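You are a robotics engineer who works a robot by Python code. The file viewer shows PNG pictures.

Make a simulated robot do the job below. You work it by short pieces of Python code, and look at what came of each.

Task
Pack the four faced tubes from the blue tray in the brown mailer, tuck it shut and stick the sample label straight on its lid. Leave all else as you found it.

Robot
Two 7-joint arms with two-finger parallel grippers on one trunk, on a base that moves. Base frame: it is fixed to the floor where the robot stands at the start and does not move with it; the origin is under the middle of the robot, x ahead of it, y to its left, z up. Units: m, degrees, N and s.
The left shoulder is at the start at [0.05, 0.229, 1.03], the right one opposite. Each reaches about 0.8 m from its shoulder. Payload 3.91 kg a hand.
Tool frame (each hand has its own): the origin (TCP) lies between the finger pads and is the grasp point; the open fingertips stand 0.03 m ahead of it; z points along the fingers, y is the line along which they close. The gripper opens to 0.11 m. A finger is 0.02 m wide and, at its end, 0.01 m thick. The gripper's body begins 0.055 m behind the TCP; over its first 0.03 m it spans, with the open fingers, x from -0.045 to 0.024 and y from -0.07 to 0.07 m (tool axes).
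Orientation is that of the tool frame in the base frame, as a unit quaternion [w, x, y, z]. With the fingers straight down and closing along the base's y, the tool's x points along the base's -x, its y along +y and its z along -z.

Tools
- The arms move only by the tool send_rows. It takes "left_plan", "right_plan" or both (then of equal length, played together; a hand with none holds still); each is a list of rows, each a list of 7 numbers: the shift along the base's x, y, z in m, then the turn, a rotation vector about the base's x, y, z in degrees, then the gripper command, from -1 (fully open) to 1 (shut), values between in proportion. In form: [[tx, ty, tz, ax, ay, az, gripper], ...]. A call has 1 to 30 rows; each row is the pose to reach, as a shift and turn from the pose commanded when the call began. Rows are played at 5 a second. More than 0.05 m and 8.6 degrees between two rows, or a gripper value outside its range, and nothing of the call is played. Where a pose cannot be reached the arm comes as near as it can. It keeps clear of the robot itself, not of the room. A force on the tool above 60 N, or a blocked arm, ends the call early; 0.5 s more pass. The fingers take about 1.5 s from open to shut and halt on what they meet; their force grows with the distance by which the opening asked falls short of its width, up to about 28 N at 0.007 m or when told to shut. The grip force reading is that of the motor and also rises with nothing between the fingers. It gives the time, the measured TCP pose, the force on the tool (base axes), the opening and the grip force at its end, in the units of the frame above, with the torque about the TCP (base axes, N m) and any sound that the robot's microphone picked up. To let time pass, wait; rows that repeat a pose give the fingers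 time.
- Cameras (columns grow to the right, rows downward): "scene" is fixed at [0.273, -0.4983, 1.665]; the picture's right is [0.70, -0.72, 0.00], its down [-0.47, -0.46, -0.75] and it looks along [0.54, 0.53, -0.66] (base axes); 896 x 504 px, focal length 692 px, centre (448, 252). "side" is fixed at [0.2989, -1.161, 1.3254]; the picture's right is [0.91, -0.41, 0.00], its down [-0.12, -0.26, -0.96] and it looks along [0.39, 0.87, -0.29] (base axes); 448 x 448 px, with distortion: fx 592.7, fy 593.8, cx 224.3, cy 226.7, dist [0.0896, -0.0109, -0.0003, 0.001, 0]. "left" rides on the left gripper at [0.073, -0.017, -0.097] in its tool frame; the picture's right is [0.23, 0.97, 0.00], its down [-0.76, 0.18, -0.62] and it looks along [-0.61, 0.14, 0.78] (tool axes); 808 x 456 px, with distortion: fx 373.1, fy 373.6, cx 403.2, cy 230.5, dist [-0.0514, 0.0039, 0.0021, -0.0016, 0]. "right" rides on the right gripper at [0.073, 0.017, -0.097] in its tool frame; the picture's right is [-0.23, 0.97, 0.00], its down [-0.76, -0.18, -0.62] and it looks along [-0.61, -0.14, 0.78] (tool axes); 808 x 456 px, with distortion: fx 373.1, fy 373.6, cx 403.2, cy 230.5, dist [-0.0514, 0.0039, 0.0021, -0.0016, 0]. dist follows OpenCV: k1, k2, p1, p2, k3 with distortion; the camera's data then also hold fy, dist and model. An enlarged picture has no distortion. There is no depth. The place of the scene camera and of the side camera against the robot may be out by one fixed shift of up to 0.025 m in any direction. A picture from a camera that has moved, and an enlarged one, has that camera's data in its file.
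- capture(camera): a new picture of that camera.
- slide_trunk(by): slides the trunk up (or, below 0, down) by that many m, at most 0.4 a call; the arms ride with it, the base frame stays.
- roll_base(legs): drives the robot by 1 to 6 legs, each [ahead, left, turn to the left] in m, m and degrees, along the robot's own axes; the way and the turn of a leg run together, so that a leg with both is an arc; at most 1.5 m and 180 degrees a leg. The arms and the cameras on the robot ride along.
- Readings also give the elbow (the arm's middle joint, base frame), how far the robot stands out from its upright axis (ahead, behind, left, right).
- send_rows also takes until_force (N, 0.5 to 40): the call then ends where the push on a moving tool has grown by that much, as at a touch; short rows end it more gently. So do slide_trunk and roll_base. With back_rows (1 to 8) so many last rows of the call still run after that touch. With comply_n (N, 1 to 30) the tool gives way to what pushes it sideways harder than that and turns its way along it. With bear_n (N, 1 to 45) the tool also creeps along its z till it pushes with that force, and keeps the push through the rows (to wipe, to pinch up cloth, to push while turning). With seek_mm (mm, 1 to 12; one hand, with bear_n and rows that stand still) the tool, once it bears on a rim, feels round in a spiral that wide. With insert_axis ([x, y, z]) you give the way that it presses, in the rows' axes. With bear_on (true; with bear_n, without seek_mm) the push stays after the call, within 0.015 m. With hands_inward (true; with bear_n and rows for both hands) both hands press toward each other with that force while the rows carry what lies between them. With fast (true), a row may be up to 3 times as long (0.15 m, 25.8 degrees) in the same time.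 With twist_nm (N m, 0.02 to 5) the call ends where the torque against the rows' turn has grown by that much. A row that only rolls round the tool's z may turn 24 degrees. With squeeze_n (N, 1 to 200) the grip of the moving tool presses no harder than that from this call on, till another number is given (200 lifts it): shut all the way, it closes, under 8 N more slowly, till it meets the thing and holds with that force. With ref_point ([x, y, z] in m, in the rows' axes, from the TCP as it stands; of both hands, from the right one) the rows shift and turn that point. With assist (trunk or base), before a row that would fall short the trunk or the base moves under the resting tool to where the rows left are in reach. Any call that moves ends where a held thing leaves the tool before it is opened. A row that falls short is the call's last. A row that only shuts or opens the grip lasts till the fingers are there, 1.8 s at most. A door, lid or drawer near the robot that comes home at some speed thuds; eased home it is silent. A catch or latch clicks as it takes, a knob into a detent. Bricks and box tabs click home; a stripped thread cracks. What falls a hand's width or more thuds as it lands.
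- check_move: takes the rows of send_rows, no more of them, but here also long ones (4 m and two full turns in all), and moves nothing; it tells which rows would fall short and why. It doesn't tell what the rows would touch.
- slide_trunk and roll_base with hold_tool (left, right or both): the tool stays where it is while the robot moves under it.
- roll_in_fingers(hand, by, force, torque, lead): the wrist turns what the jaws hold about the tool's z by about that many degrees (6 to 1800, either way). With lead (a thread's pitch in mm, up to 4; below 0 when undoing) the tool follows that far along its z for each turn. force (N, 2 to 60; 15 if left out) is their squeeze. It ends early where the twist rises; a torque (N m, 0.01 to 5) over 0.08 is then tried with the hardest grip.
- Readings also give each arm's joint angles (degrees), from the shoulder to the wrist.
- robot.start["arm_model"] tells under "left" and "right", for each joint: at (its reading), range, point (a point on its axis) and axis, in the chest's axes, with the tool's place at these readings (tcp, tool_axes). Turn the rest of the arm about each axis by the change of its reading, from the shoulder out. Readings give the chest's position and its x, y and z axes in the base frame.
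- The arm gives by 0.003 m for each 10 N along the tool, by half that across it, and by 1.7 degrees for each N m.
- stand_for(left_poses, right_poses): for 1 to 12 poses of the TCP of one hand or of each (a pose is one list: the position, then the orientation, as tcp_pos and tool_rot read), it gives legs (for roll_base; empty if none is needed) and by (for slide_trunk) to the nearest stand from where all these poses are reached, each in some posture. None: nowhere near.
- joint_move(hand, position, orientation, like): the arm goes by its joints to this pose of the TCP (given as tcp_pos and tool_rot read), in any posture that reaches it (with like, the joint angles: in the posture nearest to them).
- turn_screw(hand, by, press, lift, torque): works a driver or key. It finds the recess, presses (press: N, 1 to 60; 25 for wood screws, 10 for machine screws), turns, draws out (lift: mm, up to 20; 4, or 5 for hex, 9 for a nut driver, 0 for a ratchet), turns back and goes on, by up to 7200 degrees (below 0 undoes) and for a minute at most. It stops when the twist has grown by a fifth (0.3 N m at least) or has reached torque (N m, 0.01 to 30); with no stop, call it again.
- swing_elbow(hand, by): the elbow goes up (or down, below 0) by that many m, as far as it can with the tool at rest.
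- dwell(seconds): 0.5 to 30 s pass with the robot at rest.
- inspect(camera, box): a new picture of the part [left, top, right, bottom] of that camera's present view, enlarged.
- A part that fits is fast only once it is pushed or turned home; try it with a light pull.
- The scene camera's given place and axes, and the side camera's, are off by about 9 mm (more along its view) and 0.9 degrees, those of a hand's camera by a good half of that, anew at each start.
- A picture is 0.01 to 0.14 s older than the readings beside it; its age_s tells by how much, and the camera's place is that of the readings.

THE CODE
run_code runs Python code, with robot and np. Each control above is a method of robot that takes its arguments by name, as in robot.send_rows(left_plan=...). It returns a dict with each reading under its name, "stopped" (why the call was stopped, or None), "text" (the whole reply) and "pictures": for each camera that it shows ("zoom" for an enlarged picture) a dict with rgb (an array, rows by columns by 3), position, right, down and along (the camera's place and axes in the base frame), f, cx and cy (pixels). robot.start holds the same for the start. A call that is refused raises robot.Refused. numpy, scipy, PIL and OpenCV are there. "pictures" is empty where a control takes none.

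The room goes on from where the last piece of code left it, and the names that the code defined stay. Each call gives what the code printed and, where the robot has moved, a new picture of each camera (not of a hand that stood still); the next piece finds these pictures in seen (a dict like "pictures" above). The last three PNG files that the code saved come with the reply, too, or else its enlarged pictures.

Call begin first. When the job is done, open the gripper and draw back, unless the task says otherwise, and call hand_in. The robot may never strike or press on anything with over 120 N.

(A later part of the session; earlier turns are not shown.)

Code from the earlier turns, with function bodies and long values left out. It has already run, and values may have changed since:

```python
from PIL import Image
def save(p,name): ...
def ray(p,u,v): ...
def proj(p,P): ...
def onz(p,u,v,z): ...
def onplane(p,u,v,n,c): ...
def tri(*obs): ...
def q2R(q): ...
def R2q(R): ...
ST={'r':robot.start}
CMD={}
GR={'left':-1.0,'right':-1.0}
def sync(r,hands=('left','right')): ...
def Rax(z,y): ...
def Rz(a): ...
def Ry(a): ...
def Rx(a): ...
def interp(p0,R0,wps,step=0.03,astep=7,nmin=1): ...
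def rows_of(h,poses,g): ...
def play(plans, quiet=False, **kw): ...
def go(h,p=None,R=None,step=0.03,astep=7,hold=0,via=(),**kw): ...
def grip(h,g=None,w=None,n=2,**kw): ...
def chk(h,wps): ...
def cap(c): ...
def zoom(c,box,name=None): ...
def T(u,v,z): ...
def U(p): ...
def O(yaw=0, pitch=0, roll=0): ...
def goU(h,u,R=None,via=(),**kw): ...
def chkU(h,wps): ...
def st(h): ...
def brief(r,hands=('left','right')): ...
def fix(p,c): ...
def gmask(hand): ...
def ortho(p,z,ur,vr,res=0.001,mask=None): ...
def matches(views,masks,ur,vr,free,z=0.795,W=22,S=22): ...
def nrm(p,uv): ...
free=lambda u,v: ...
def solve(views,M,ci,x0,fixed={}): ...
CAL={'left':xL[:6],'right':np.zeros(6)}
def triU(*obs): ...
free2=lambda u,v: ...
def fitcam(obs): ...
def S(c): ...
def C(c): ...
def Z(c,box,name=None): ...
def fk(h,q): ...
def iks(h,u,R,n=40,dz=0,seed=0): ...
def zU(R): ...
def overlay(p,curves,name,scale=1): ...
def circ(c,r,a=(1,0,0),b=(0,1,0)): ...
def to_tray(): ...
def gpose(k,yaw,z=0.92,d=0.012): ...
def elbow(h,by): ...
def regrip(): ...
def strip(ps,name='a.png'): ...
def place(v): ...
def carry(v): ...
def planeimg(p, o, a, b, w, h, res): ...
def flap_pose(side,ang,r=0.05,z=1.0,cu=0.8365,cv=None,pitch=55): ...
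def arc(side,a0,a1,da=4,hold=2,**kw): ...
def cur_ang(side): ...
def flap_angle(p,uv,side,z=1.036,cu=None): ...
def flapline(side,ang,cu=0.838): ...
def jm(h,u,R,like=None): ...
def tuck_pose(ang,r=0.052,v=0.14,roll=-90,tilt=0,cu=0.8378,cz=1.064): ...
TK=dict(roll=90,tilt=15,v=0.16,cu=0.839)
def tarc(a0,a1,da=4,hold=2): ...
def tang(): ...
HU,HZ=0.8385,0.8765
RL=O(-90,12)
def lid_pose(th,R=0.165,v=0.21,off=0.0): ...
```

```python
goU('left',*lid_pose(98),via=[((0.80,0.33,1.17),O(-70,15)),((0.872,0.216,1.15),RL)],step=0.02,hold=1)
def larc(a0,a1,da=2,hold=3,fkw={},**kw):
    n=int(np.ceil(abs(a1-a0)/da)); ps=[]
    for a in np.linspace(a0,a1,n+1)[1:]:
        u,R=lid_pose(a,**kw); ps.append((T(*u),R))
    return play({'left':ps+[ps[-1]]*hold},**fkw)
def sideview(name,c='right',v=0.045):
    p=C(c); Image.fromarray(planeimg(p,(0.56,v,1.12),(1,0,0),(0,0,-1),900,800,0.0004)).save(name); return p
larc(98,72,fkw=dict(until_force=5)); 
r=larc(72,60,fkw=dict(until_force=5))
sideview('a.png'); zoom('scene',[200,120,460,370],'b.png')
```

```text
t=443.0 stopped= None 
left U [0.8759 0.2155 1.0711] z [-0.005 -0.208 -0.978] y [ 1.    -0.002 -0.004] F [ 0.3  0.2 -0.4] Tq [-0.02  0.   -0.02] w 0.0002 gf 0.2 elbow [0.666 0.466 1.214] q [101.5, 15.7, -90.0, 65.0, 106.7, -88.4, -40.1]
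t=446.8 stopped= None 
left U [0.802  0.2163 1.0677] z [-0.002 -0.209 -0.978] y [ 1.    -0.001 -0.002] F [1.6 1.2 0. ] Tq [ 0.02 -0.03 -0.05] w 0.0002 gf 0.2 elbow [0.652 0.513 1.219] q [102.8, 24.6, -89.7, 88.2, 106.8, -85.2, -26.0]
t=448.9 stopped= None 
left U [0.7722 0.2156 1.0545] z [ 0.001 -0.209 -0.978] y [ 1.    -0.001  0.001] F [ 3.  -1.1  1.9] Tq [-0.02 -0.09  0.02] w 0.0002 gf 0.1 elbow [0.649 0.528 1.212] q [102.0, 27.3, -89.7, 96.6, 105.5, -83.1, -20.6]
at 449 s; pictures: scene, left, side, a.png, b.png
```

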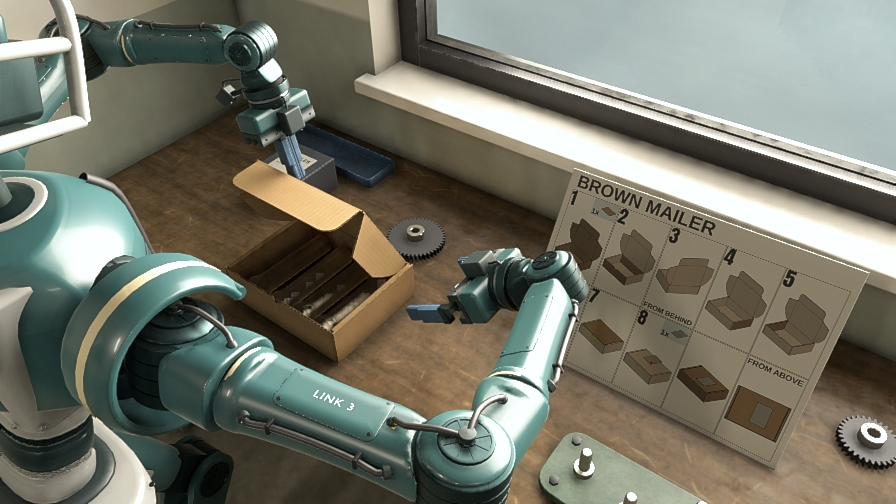

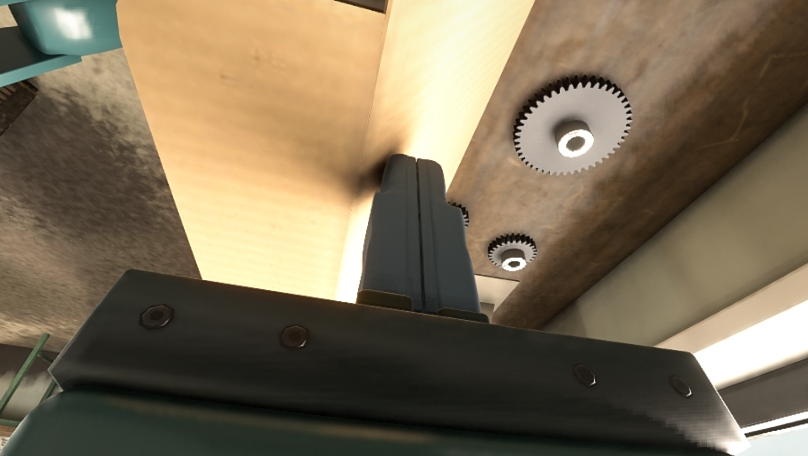

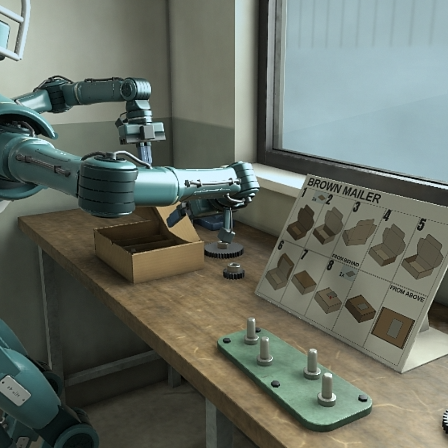

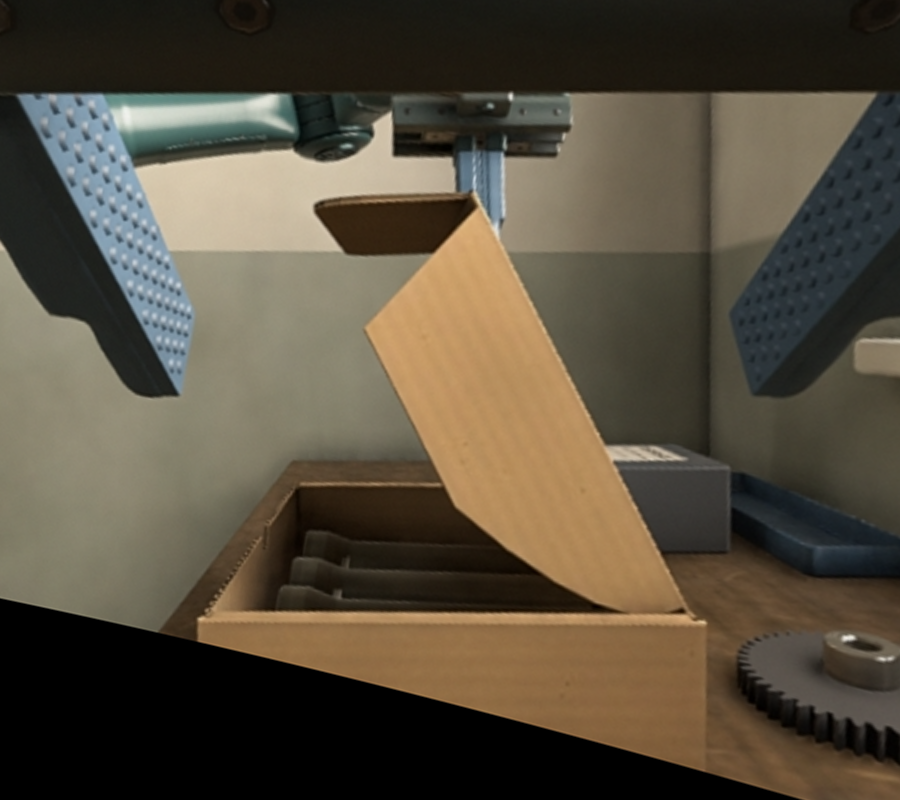

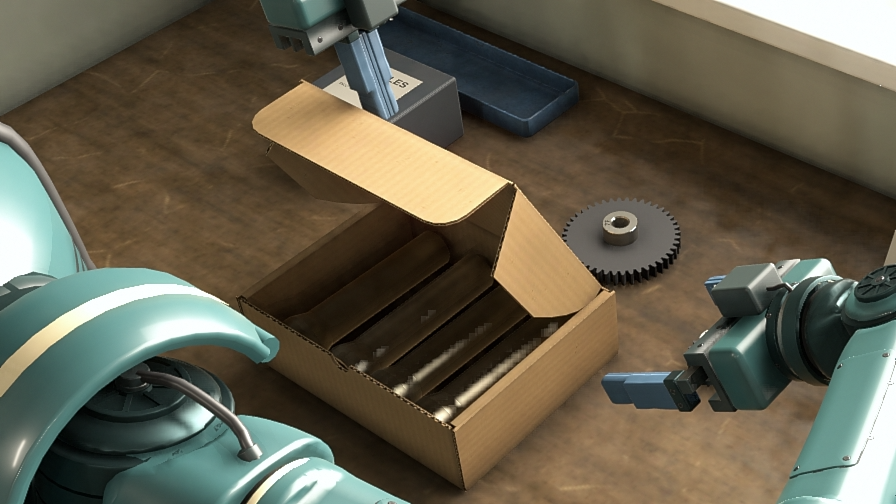

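```python
def meanF(h,t=1.0):
    r=robot.dwell(seconds=t); ST['r']=r
    ln=[l for l in r['text'].split('\n') if 'mean' in l]
    print(ln); return r
r=meanF('left'); print([k for k in r.keys()]); st('left')
zoom('scene',[350,235,425,290],'a.png')
zoom('scene',[245,180,330,240],'b.png')
p=cap('right'); px=proj(fix(p,CAL['right']),T(0.81,0.045,0.885))[0]; print(px)
zoom('right',[px[0]-60,max(0,px[1]-35),px[0]+60,px[1]+35],'c.png')
```

```text
['left_mean force: [3.09, -0.49, 1.9]', 'right_mean force: [0.03, -0.06, 0.01]']
['stopped', 'text', 'clock', 'left_tcp_pos', 'left_tool_rot', 'left_force', 'left_mean force', 'left_wrist_torque', 'left_width', 'left_grip_force', 'left_joint angles', 'left_elbow', 'right_tcp_pos', 'right_tool_rot', 'right_force', 'right_mean force', 'right_wrist_torque', 'right_width', 'right_grip_force', 'right_joint angles', 'right_elbow', 'trunk travel left (down, up)', 'robot x, y, heading', 'stands out', 'chest position', 'chest axes', 'pictures']
left U [0.7721 0.2157 1.0545] z [ 0.    -0.21  -0.978] y [ 1.     0.004 -0.001] F [ 3.4 -1.3  1.9] Tq [-0.05 -0.04  0.02] w 0.0002 gf 0.1 elbow [0.649 0.528 1.212] q [101.9, 27.4, -89.7, 96.6, 105.5, -83.1, -20.6]
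[313.0594  79.4782]
at 450 s; pictures: scene, side, a.png, b.png, c.png
```

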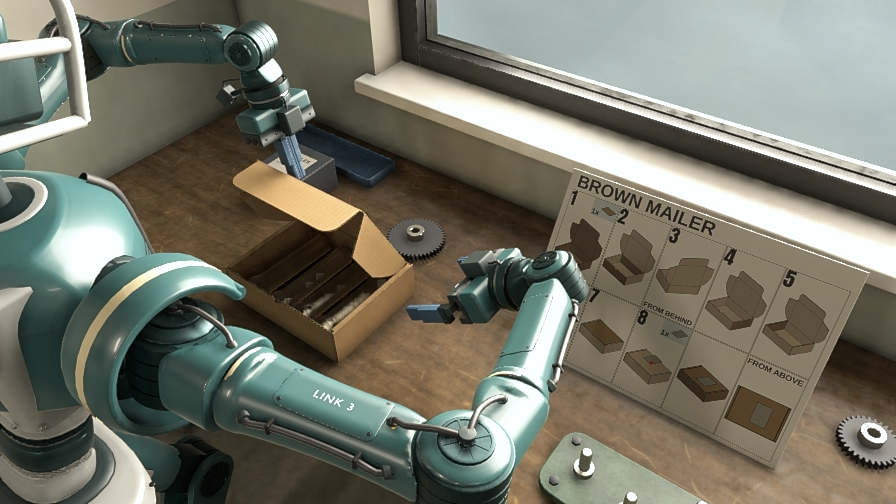

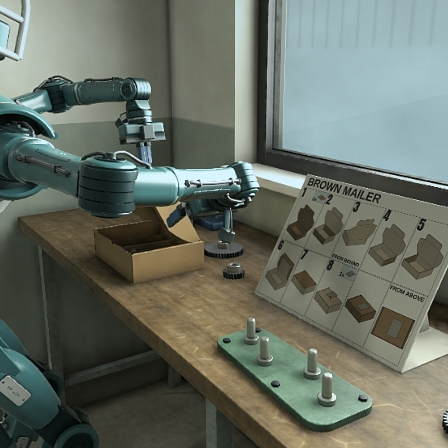

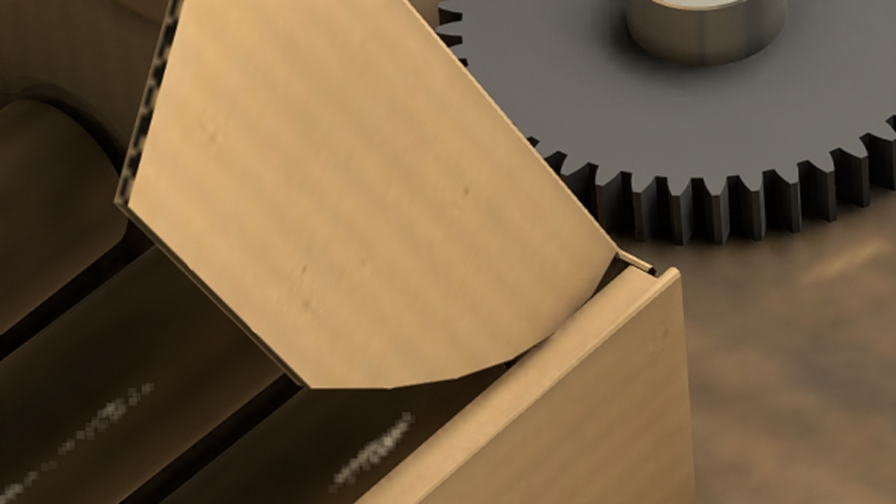

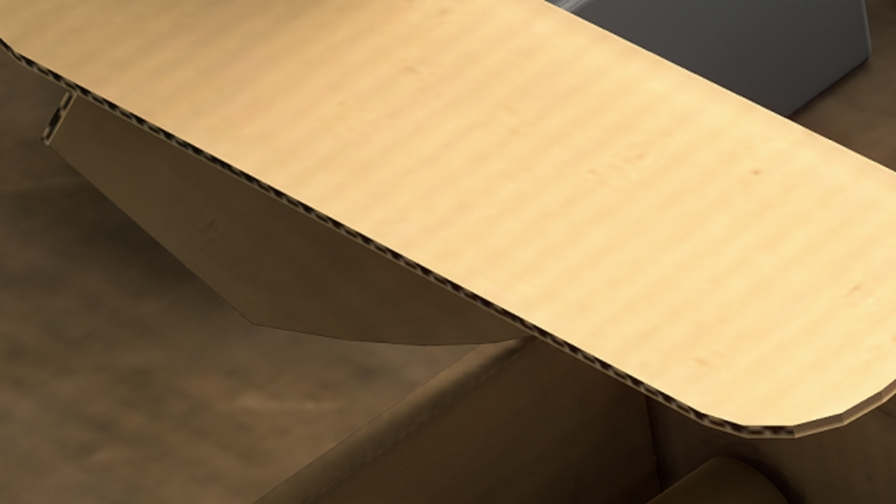

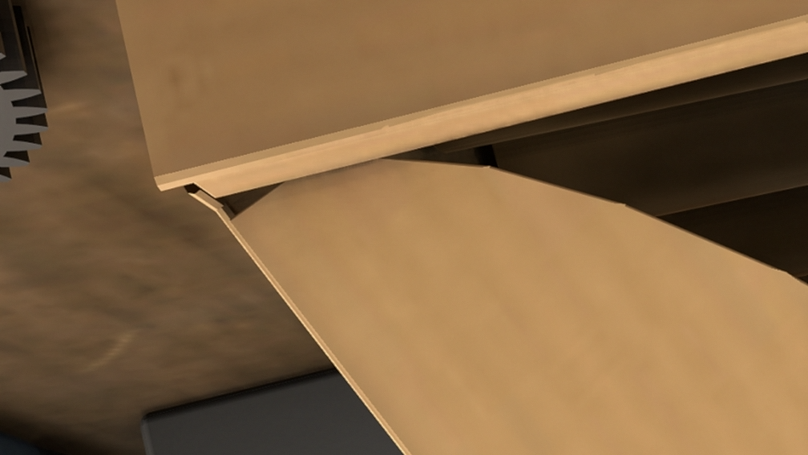

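```python
def lidpt(th,s,d=0,side=None,ang=90,v=None):
    # point at s along the lid, d along a side flap folded by ang
    t=np.radians(th); a=np.radians(ang); e=np.array([-np.cos(t),0,np.sin(t)]); n=np.array([-np.sin(t),0,-np.cos(t)])
    sg=1 if side=='left' else -1; cv=v if v is not None else (0.2795 if sg>0 else 0.0465)
    return np.array([HU,cv,HZ])+s*e+d*(np.sin(a)*n+np.cos(a)*np.array([0,sg,0]))
def flapcurve(th,side,ang): return [lidpt(th,0.082,0.062,side,ang),lidpt(th,0.16,0.062,side,ang)]
zz=Z('scene',[220,150,340,250])
overlay(zz,[flapcurve(62,'left',a) for a in (50,60,70,80,90)]+[[(0.642,0.285,0.877),(0.837,0.285,0.877)]],'a.png')
larc(60,100,da=3)
goU('left',(0.876,0.23,1.15),RL,step=0.02,quiet=True)
goU('left',(0.73,0.40,1.12),O(-20,30),via=[((0.82,0.36,1.17),O(-60,15))],step=0.02,hold=2)
sideview('b.png')
```

```text
t=453.4 stopped= None 
left U [0.8806 0.2164 1.0701] z [-0.004 -0.208 -0.978] y [ 1.    -0.001 -0.004] F [0.1 1.  0. ] Tq [-0.   -0.01 -0.01] w 0.0002 gf 0.0 elbow [0.672 0.467 1.21 ] q [100.7, 14.7, -88.9, 62.5, 105.6, -89.3, -41.3]
t=458.4 stopped= None 
left U [0.731  0.3989 1.1198] z [ 0.466 -0.18  -0.866] y [ 0.348  0.938 -0.007] F [ 0.4 -0.1  0.6] Tq [-0.03  0.02  0.  ] w 0.0002 gf 0.2 elbow [0.49  0.682 1.213] q [115.4, 67.7, -89.5, 127.9, 93.1, -79.9, 41.8]
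at 458 s; pictures: scene, left, side, a.png, b.png
```

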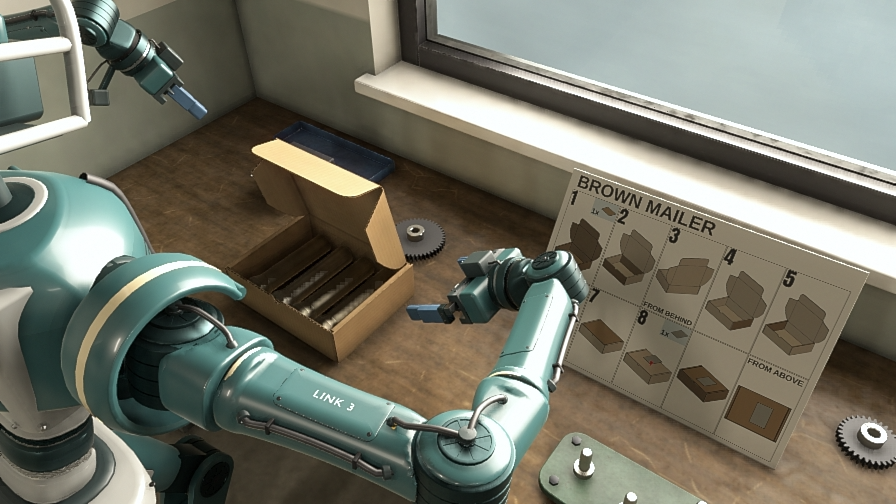

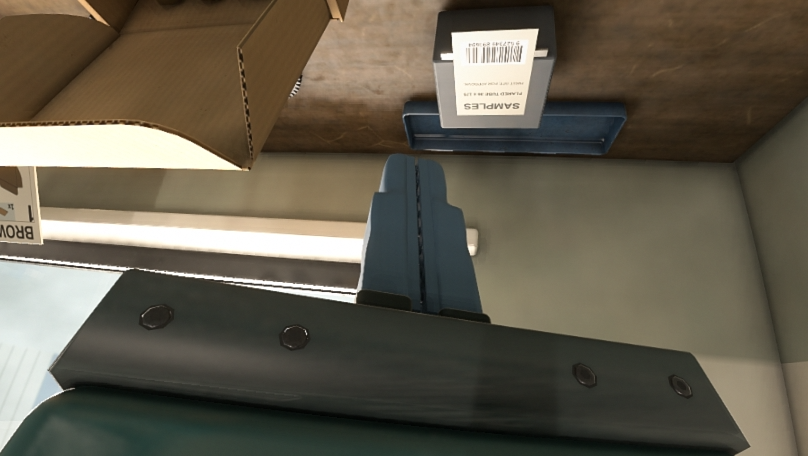

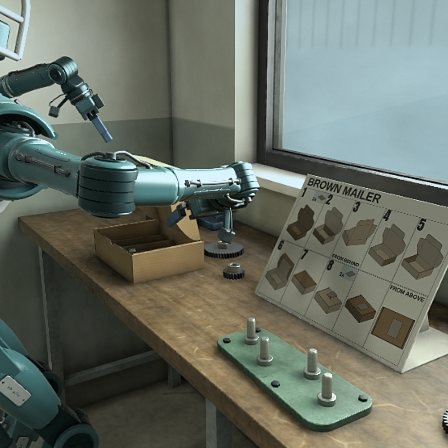

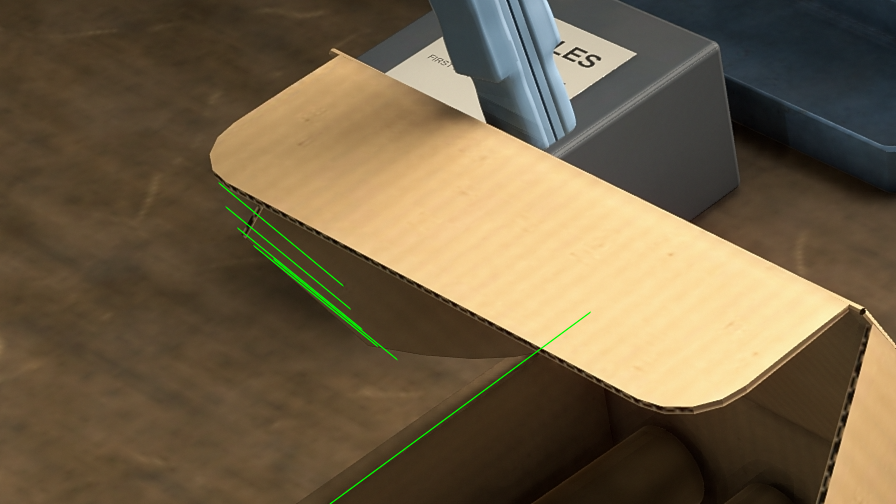

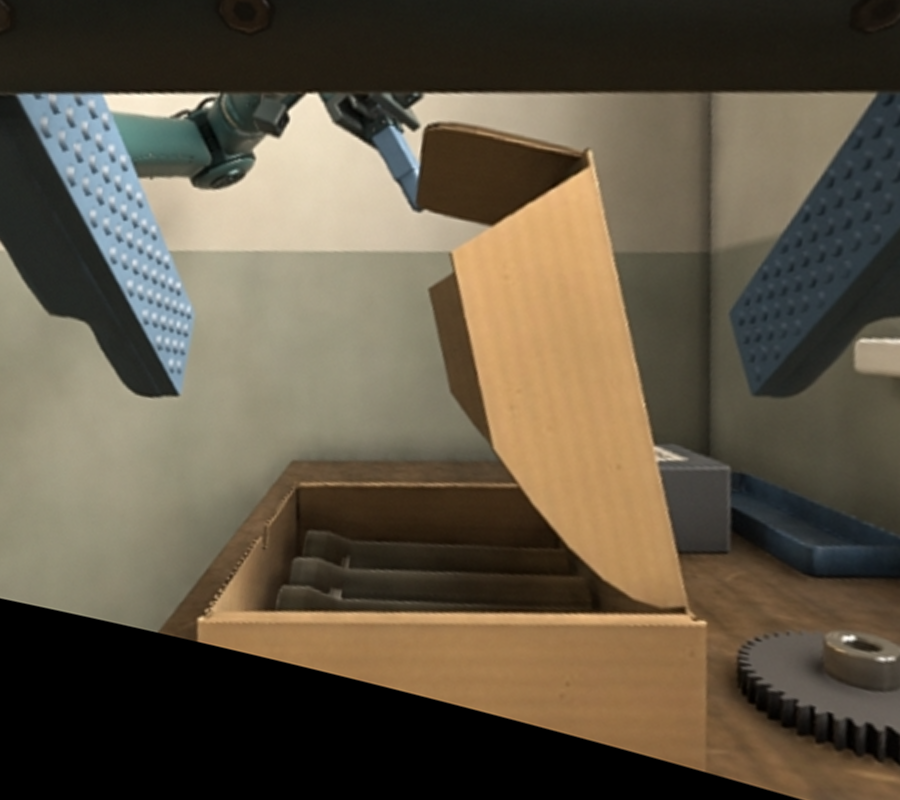

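```python
GR['left']=-1
goU('left',(0.70,0.31,1.03),O(-8,22),step=0.02,hold=3)
p=C('left'); 
overlay(p,[flapcurve(78.5,'left',a) for a in (70,80,90)]+[[(0.642,0.285,0.877),(0.837,0.285,0.877)]],'a.png',1.5)
px=proj(p,T(0.82,0.285,0.885))[0]; print(px)
zoom('left',[px[0]-80,max(0,px[1]-45),px[0]+80,px[1]+45],'c.png')
```

```text
t=460.4 stopped= None 
left U [0.7017 0.3088 1.0327] z [ 0.367 -0.054 -0.929] y [ 0.142  0.99  -0.002] F [-0.7  0.5 -0.4] Tq [-0.02  0.03  0.  ] w 0.1099 gf 0.0 elbow [0.586 0.618 1.225] q [108.3, 47.1, -97.2, 133.5, 81.9, -81.4, 79.1]
[383.4775 141.4222]
at 460 s; pictures: scene, left, side, a.png, c.png
```

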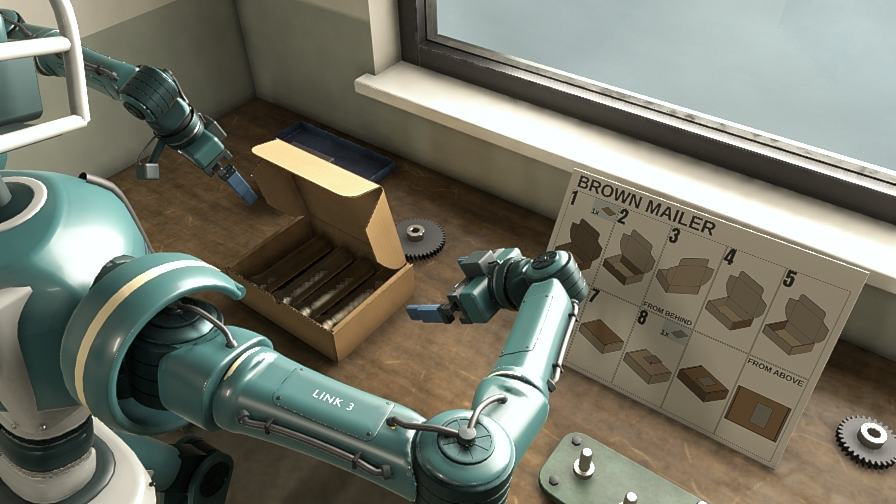

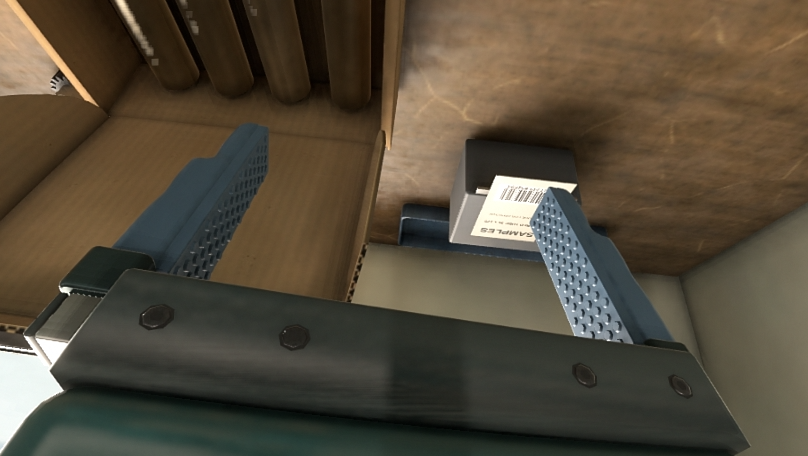

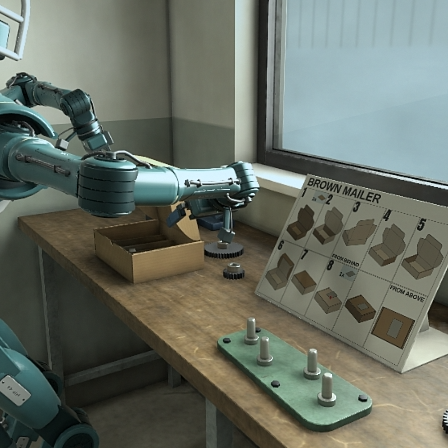

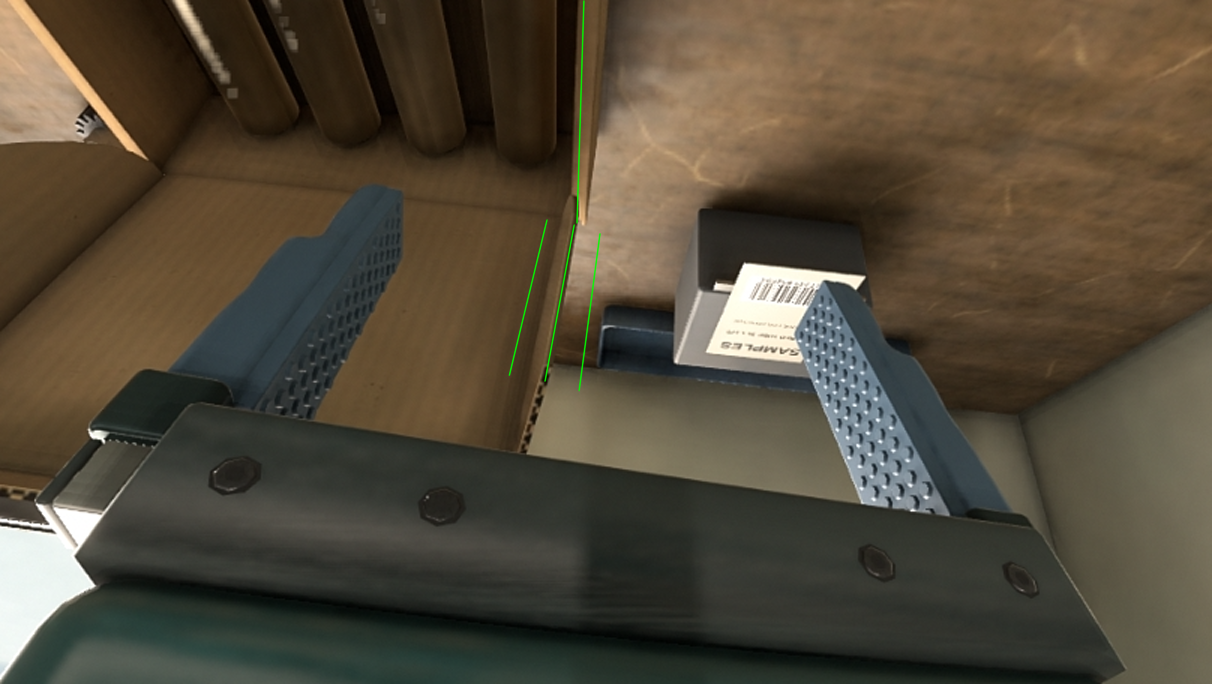

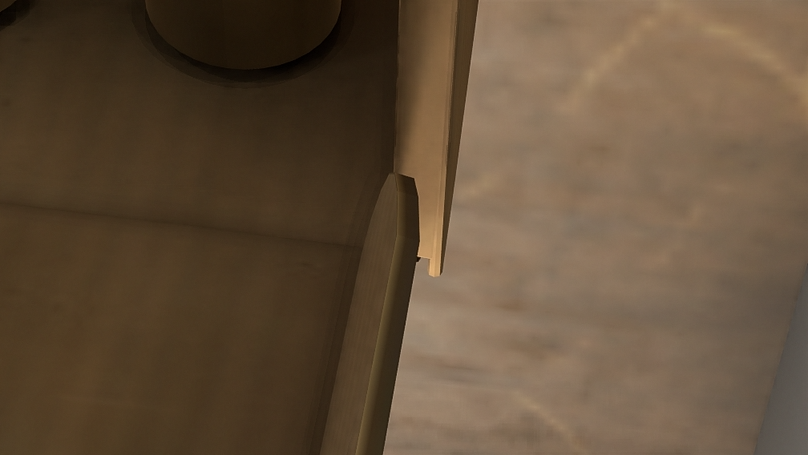

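```python
def push_pose(side,inn,th=78.5,s=0.12,dn=0.04,pitch=65):
    sg=1 if side=='left' else -1; cv=0.278 if sg>0 else 0.0455
    R=O(-90*sg,pitch); c=lidpt(th,s,dn,side,90,v=cv-sg*(inn-0.004))
    return c-0.03*zU(R),R
def both(pl,pr,step=0.02,astep=6,hold=2,**kw):
    d={}
    for h,w in (('left',pl),('right',pr)):
        d[h]=interp(*CMD[h],[(T(*u),R) for u,R in w],step,astep); d[h]+=[d[h][-1]]*hold
    return play(d,**kw)
GR['left']=1; GR['right']=1
chkU('left',[((0.72,0.40,1.04),O(-50,40)),push_pose('left',-0.04),push_pose('left',0.03)])
chkU('right',[push_pose('right',-0.04),push_pose('right',0.03)])
both([((0.70,0.40,1.04),O(-20,25)),((0.73,0.40,1.03),O(-60,45)),push_pose('left',-0.04)],[push_pose('right',-0.04)])
```

```text
every row is in reach
every row is in reach
t=465.2 stopped= None 
left U [0.7771 0.3511 0.9992] z [-0.001 -0.907 -0.422] y [ 1.    -0.001 -0.001] F [-0.9 -0.4 -0.4] Tq [ 0.    0.   -0.02] w 0.0 gf 0.0 elbow [0.523 0.674 1.133] q [83.0, 63.8, -94.2, 98.0, 151.8, -54.8, -84.5]
right U [ 0.7761 -0.0262  0.9994] z [ 0.005  0.906 -0.424] y [-1.     0.006  0.   ] F [-0.   0.5 -0.7] Tq [-0.03  0.03 -0.01] w 0.0409 gf 0.1 elbow [ 0.508 -0.333  1.116] q [73.7, 67.2, -82.5, 97.5, 147.5, -59.2, -82.5]
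at 465 s; pictures: scene, right, left, side
```

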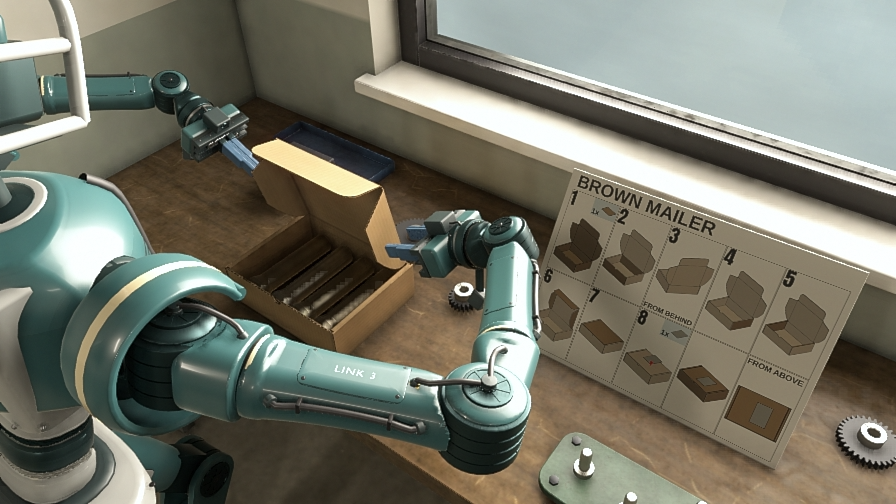

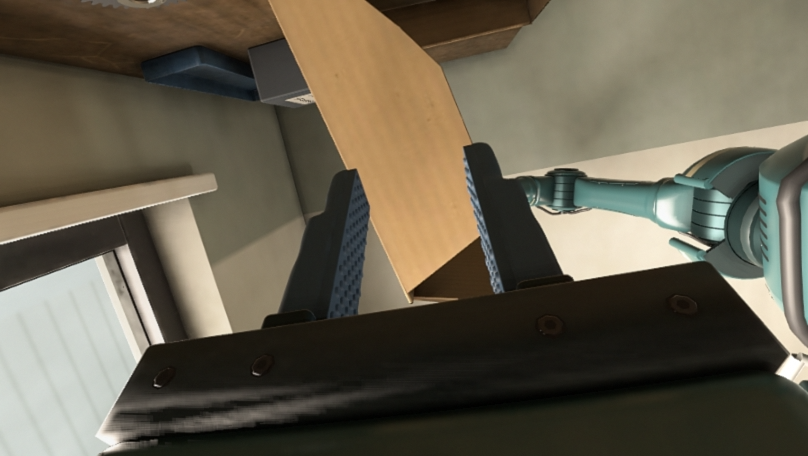

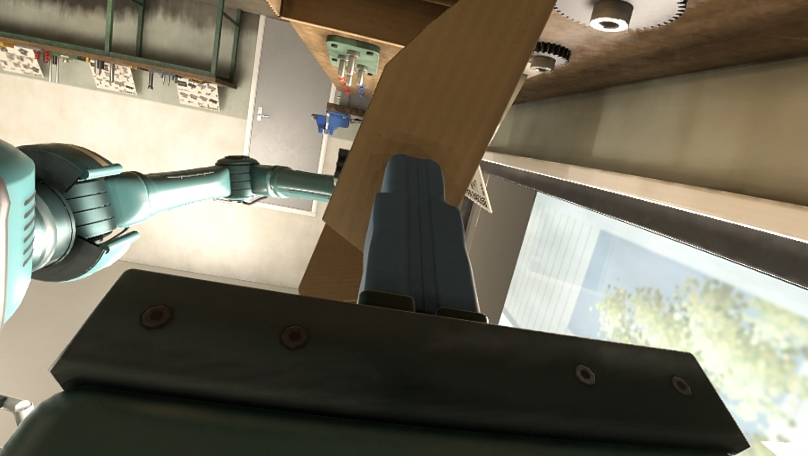

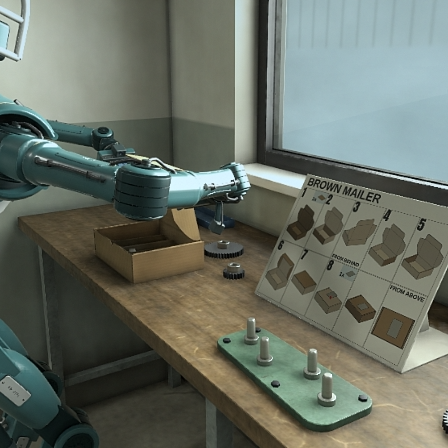

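```python
grip('right',g=1,n=3,squeeze_n=20)
both([push_pose('left',0.026)],[push_pose('right',0.026)],step=0.006,hold=4)
zoom('scene',[220,120,440,320],'a.png')
both([push_pose('left',-0.05)],[push_pose('right',-0.05)],step=0.01,hold=2)
GR['left']=-1
goU('left',(0.70,0.31,1.03),O(-8,22),via=[((0.73,0.40,1.03),O(-60,45)),((0.70,0.38,1.04),O(-20,25))],step=0.02,hold=3)
p=C('left'); 
overlay(p,[flapcurve(78.5,s,a) for a in (80,90,100) for s in ('left','right')],'b.png',1.5)
px=proj(p,T(0.82,0.285,0.885))[0]
zoom('left',[px[0]-80,max(0,px[1]-45),px[0]+80,px[1]+45],'c.png')
```

```text
t=468.0 stopped= None 
right U [ 0.7762 -0.0261  0.9995] z [ 0.005  0.906 -0.424] y [-1.     0.006  0.   ] F [-0.4  0.8  0.4] Tq [ 0.02 -0.02  0.  ] w 0.0002 gf 8.1 elbow [ 0.508 -0.333  1.116] q [73.8, 67.2, -82.5, 97.5, 147.5, -59.2, -82.4]
t=471.3 stopped= None 
left U [0.7784 0.2841 1.0007] z [-0.003 -0.904 -0.427] y [ 1.    -0.002 -0.002] F [-0.   6.5  0.4] Tq [ 0.04 -0.03  0.03] w 0.0 gf 0.0 elbow [0.552 0.652 1.117] q [78.2, 56.7, -88.2, 101.2, 143.5, -47.2, -74.7]
right U [0.7768 0.0363 0.9997] z [ 0.011  0.905 -0.426] y [-1.     0.011 -0.001] F [-0.5 -6.5 -0.6] Tq [ 0.    0.   -0.05] w 0.0002 gf 8.1 elbow [ 0.537 -0.316  1.113] q [73.5, 61.0, -82.8, 101.7, 142.3, -50.3, -75.4]
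t=473.4 stopped= None 
left U [0.7769 0.3596 1.0004] z [-0.003 -0.906 -0.424] y [ 1.    -0.003 -0.001] F [ 0.   0.1 -0.3] Tq [ 0.    0.   -0.01] w 0.0 gf 0.1 elbow [0.516 0.674 1.121] q [75.4, 64.3, -84.9, 96.9, 147.5, -57.8, -82.4]
right U [ 0.7756 -0.0366  1.0006] z [ 0.006  0.906 -0.423] y [-1.     0.006 -0.001] F [ 0.4 -0.2 -0.3] Tq [ 0.01  0.01 -0.03] w 0.0002 gf 7.8 elbow [ 0.503 -0.334  1.118] q [70.1, 67.7, -78.6, 96.3, 146.5, -61.1, -83.1]
t=477.5 stopped= None 
left U [0.7009 0.312  1.031 ] z [ 0.373 -0.056 -0.926] y [ 0.14   0.99  -0.004] F [-0.1 -1.5 -0.2] Tq [ 0.02  0.02 -0.02] w 0.1099 gf 0.0 elbow [0.587 0.615 1.217] q [106.7, 47.5, -95.0, 133.4, 81.6, -82.7, 78.6]
at 478 s; pictures: scene, right, left, side, a.png, b.png, c.png
```

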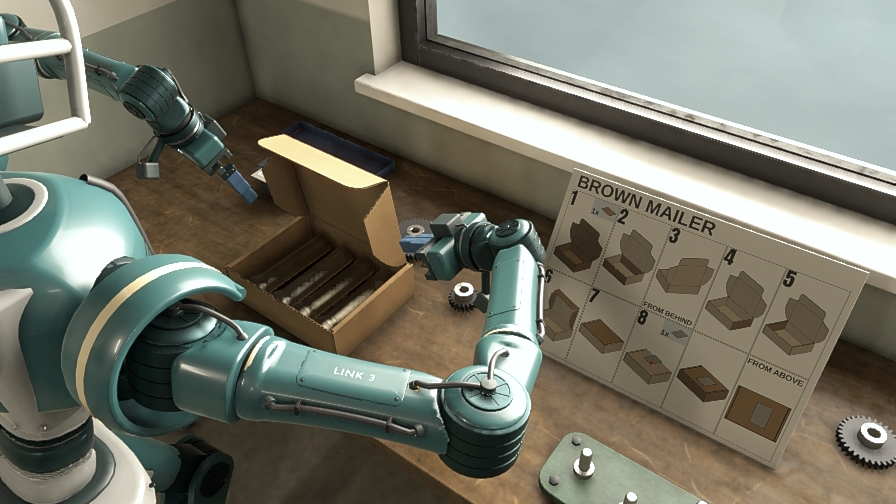

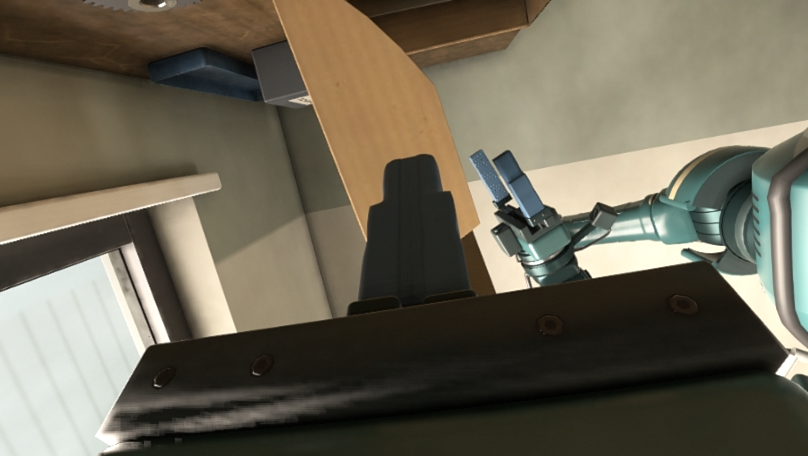

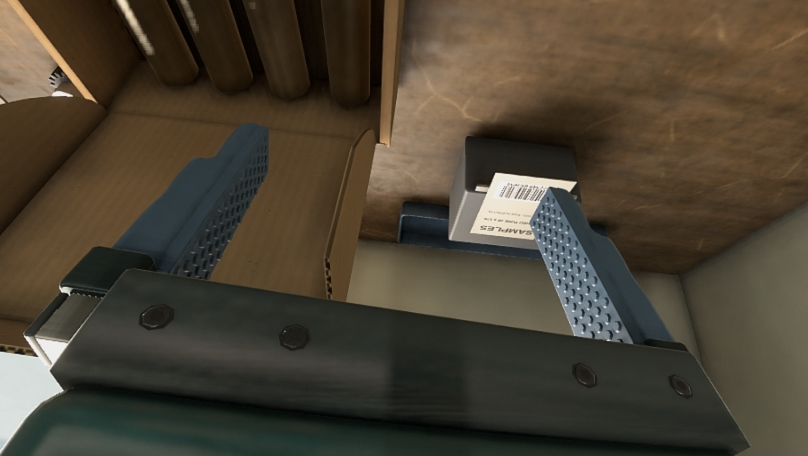

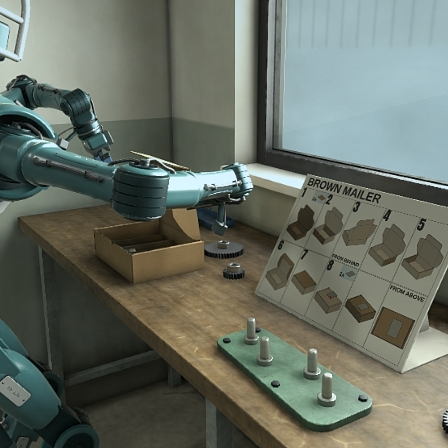

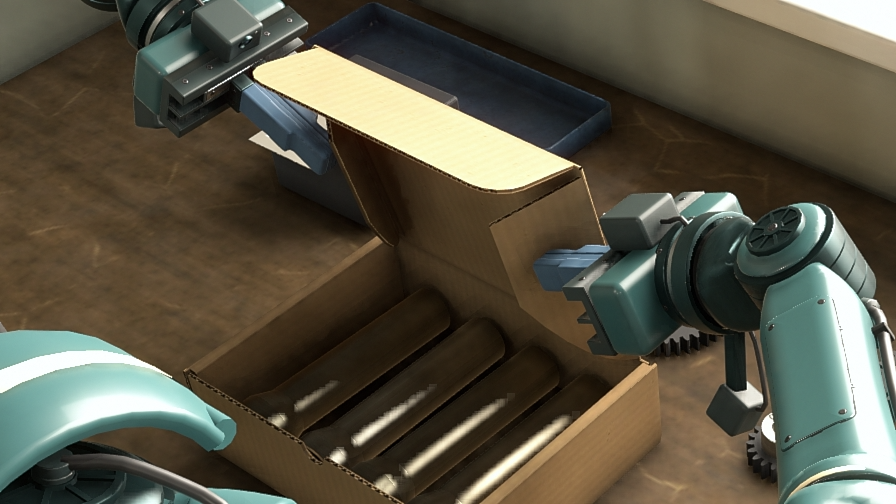

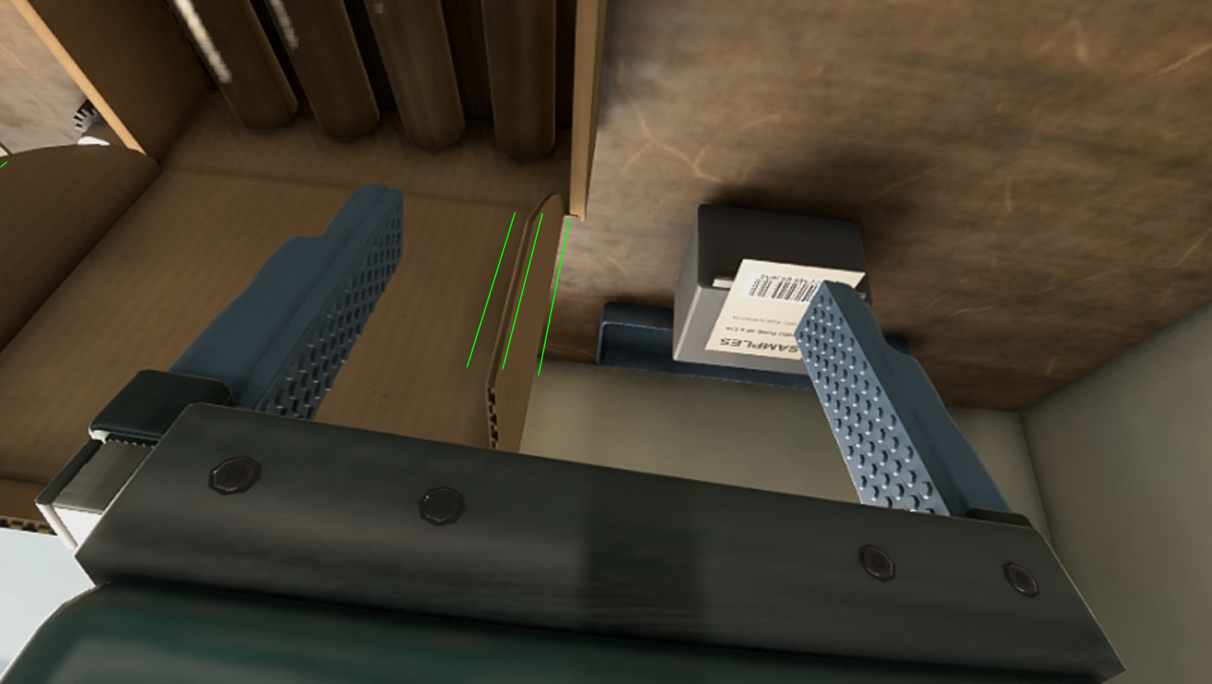

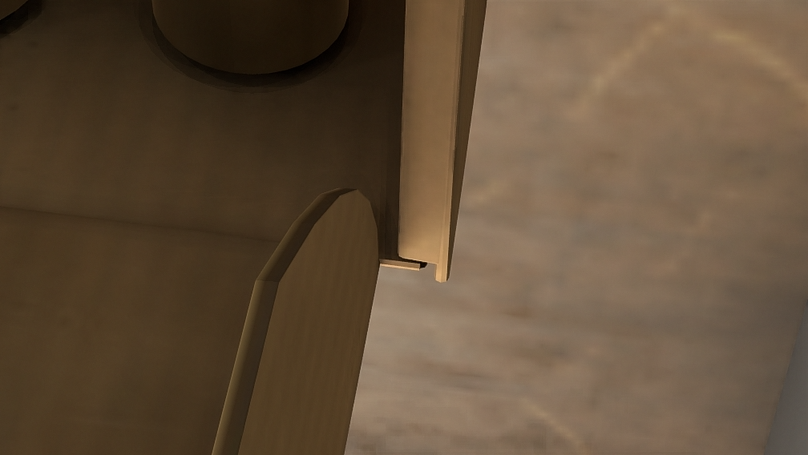

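```python
goU('left',(0.73,0.40,1.12),O(-20,25),step=0.02,quiet=True)
GR['right']=-1
goU('right',(0.70,0.015,1.03),O(8,22),via=[((0.73,-0.08,1.03),O(60,45)),((0.70,-0.06,1.04),O(20,25))],step=0.02,hold=3)
p=C('right'); 
overlay(p,[flapcurve(83,s,a) for a in (80,90,100) for s in ('left','right')],'b.png',1.5)
px=proj(p,T(0.82,0.045,0.885))[0]
zoom('right',[px[0]-80,max(0,px[1]-45),px[0]+80,px[1]+45],'c.png')
```

```text
t=483.4 stopped= None 
right U [0.7017 0.0131 1.0282] z [ 0.369  0.045 -0.928] y [-0.134  0.991 -0.006] F [ 0.3  0.2 -0.1] Tq [ 0.    0.01 -0.03] w 0.1097 gf 0.0 elbow [ 0.579 -0.291  1.176] q [93.9, 52.9, -84.0, 135.5, 77.1, -89.3, 74.8]
at 483 s; pictures: scene, right, left, side, b.png, c.png
```

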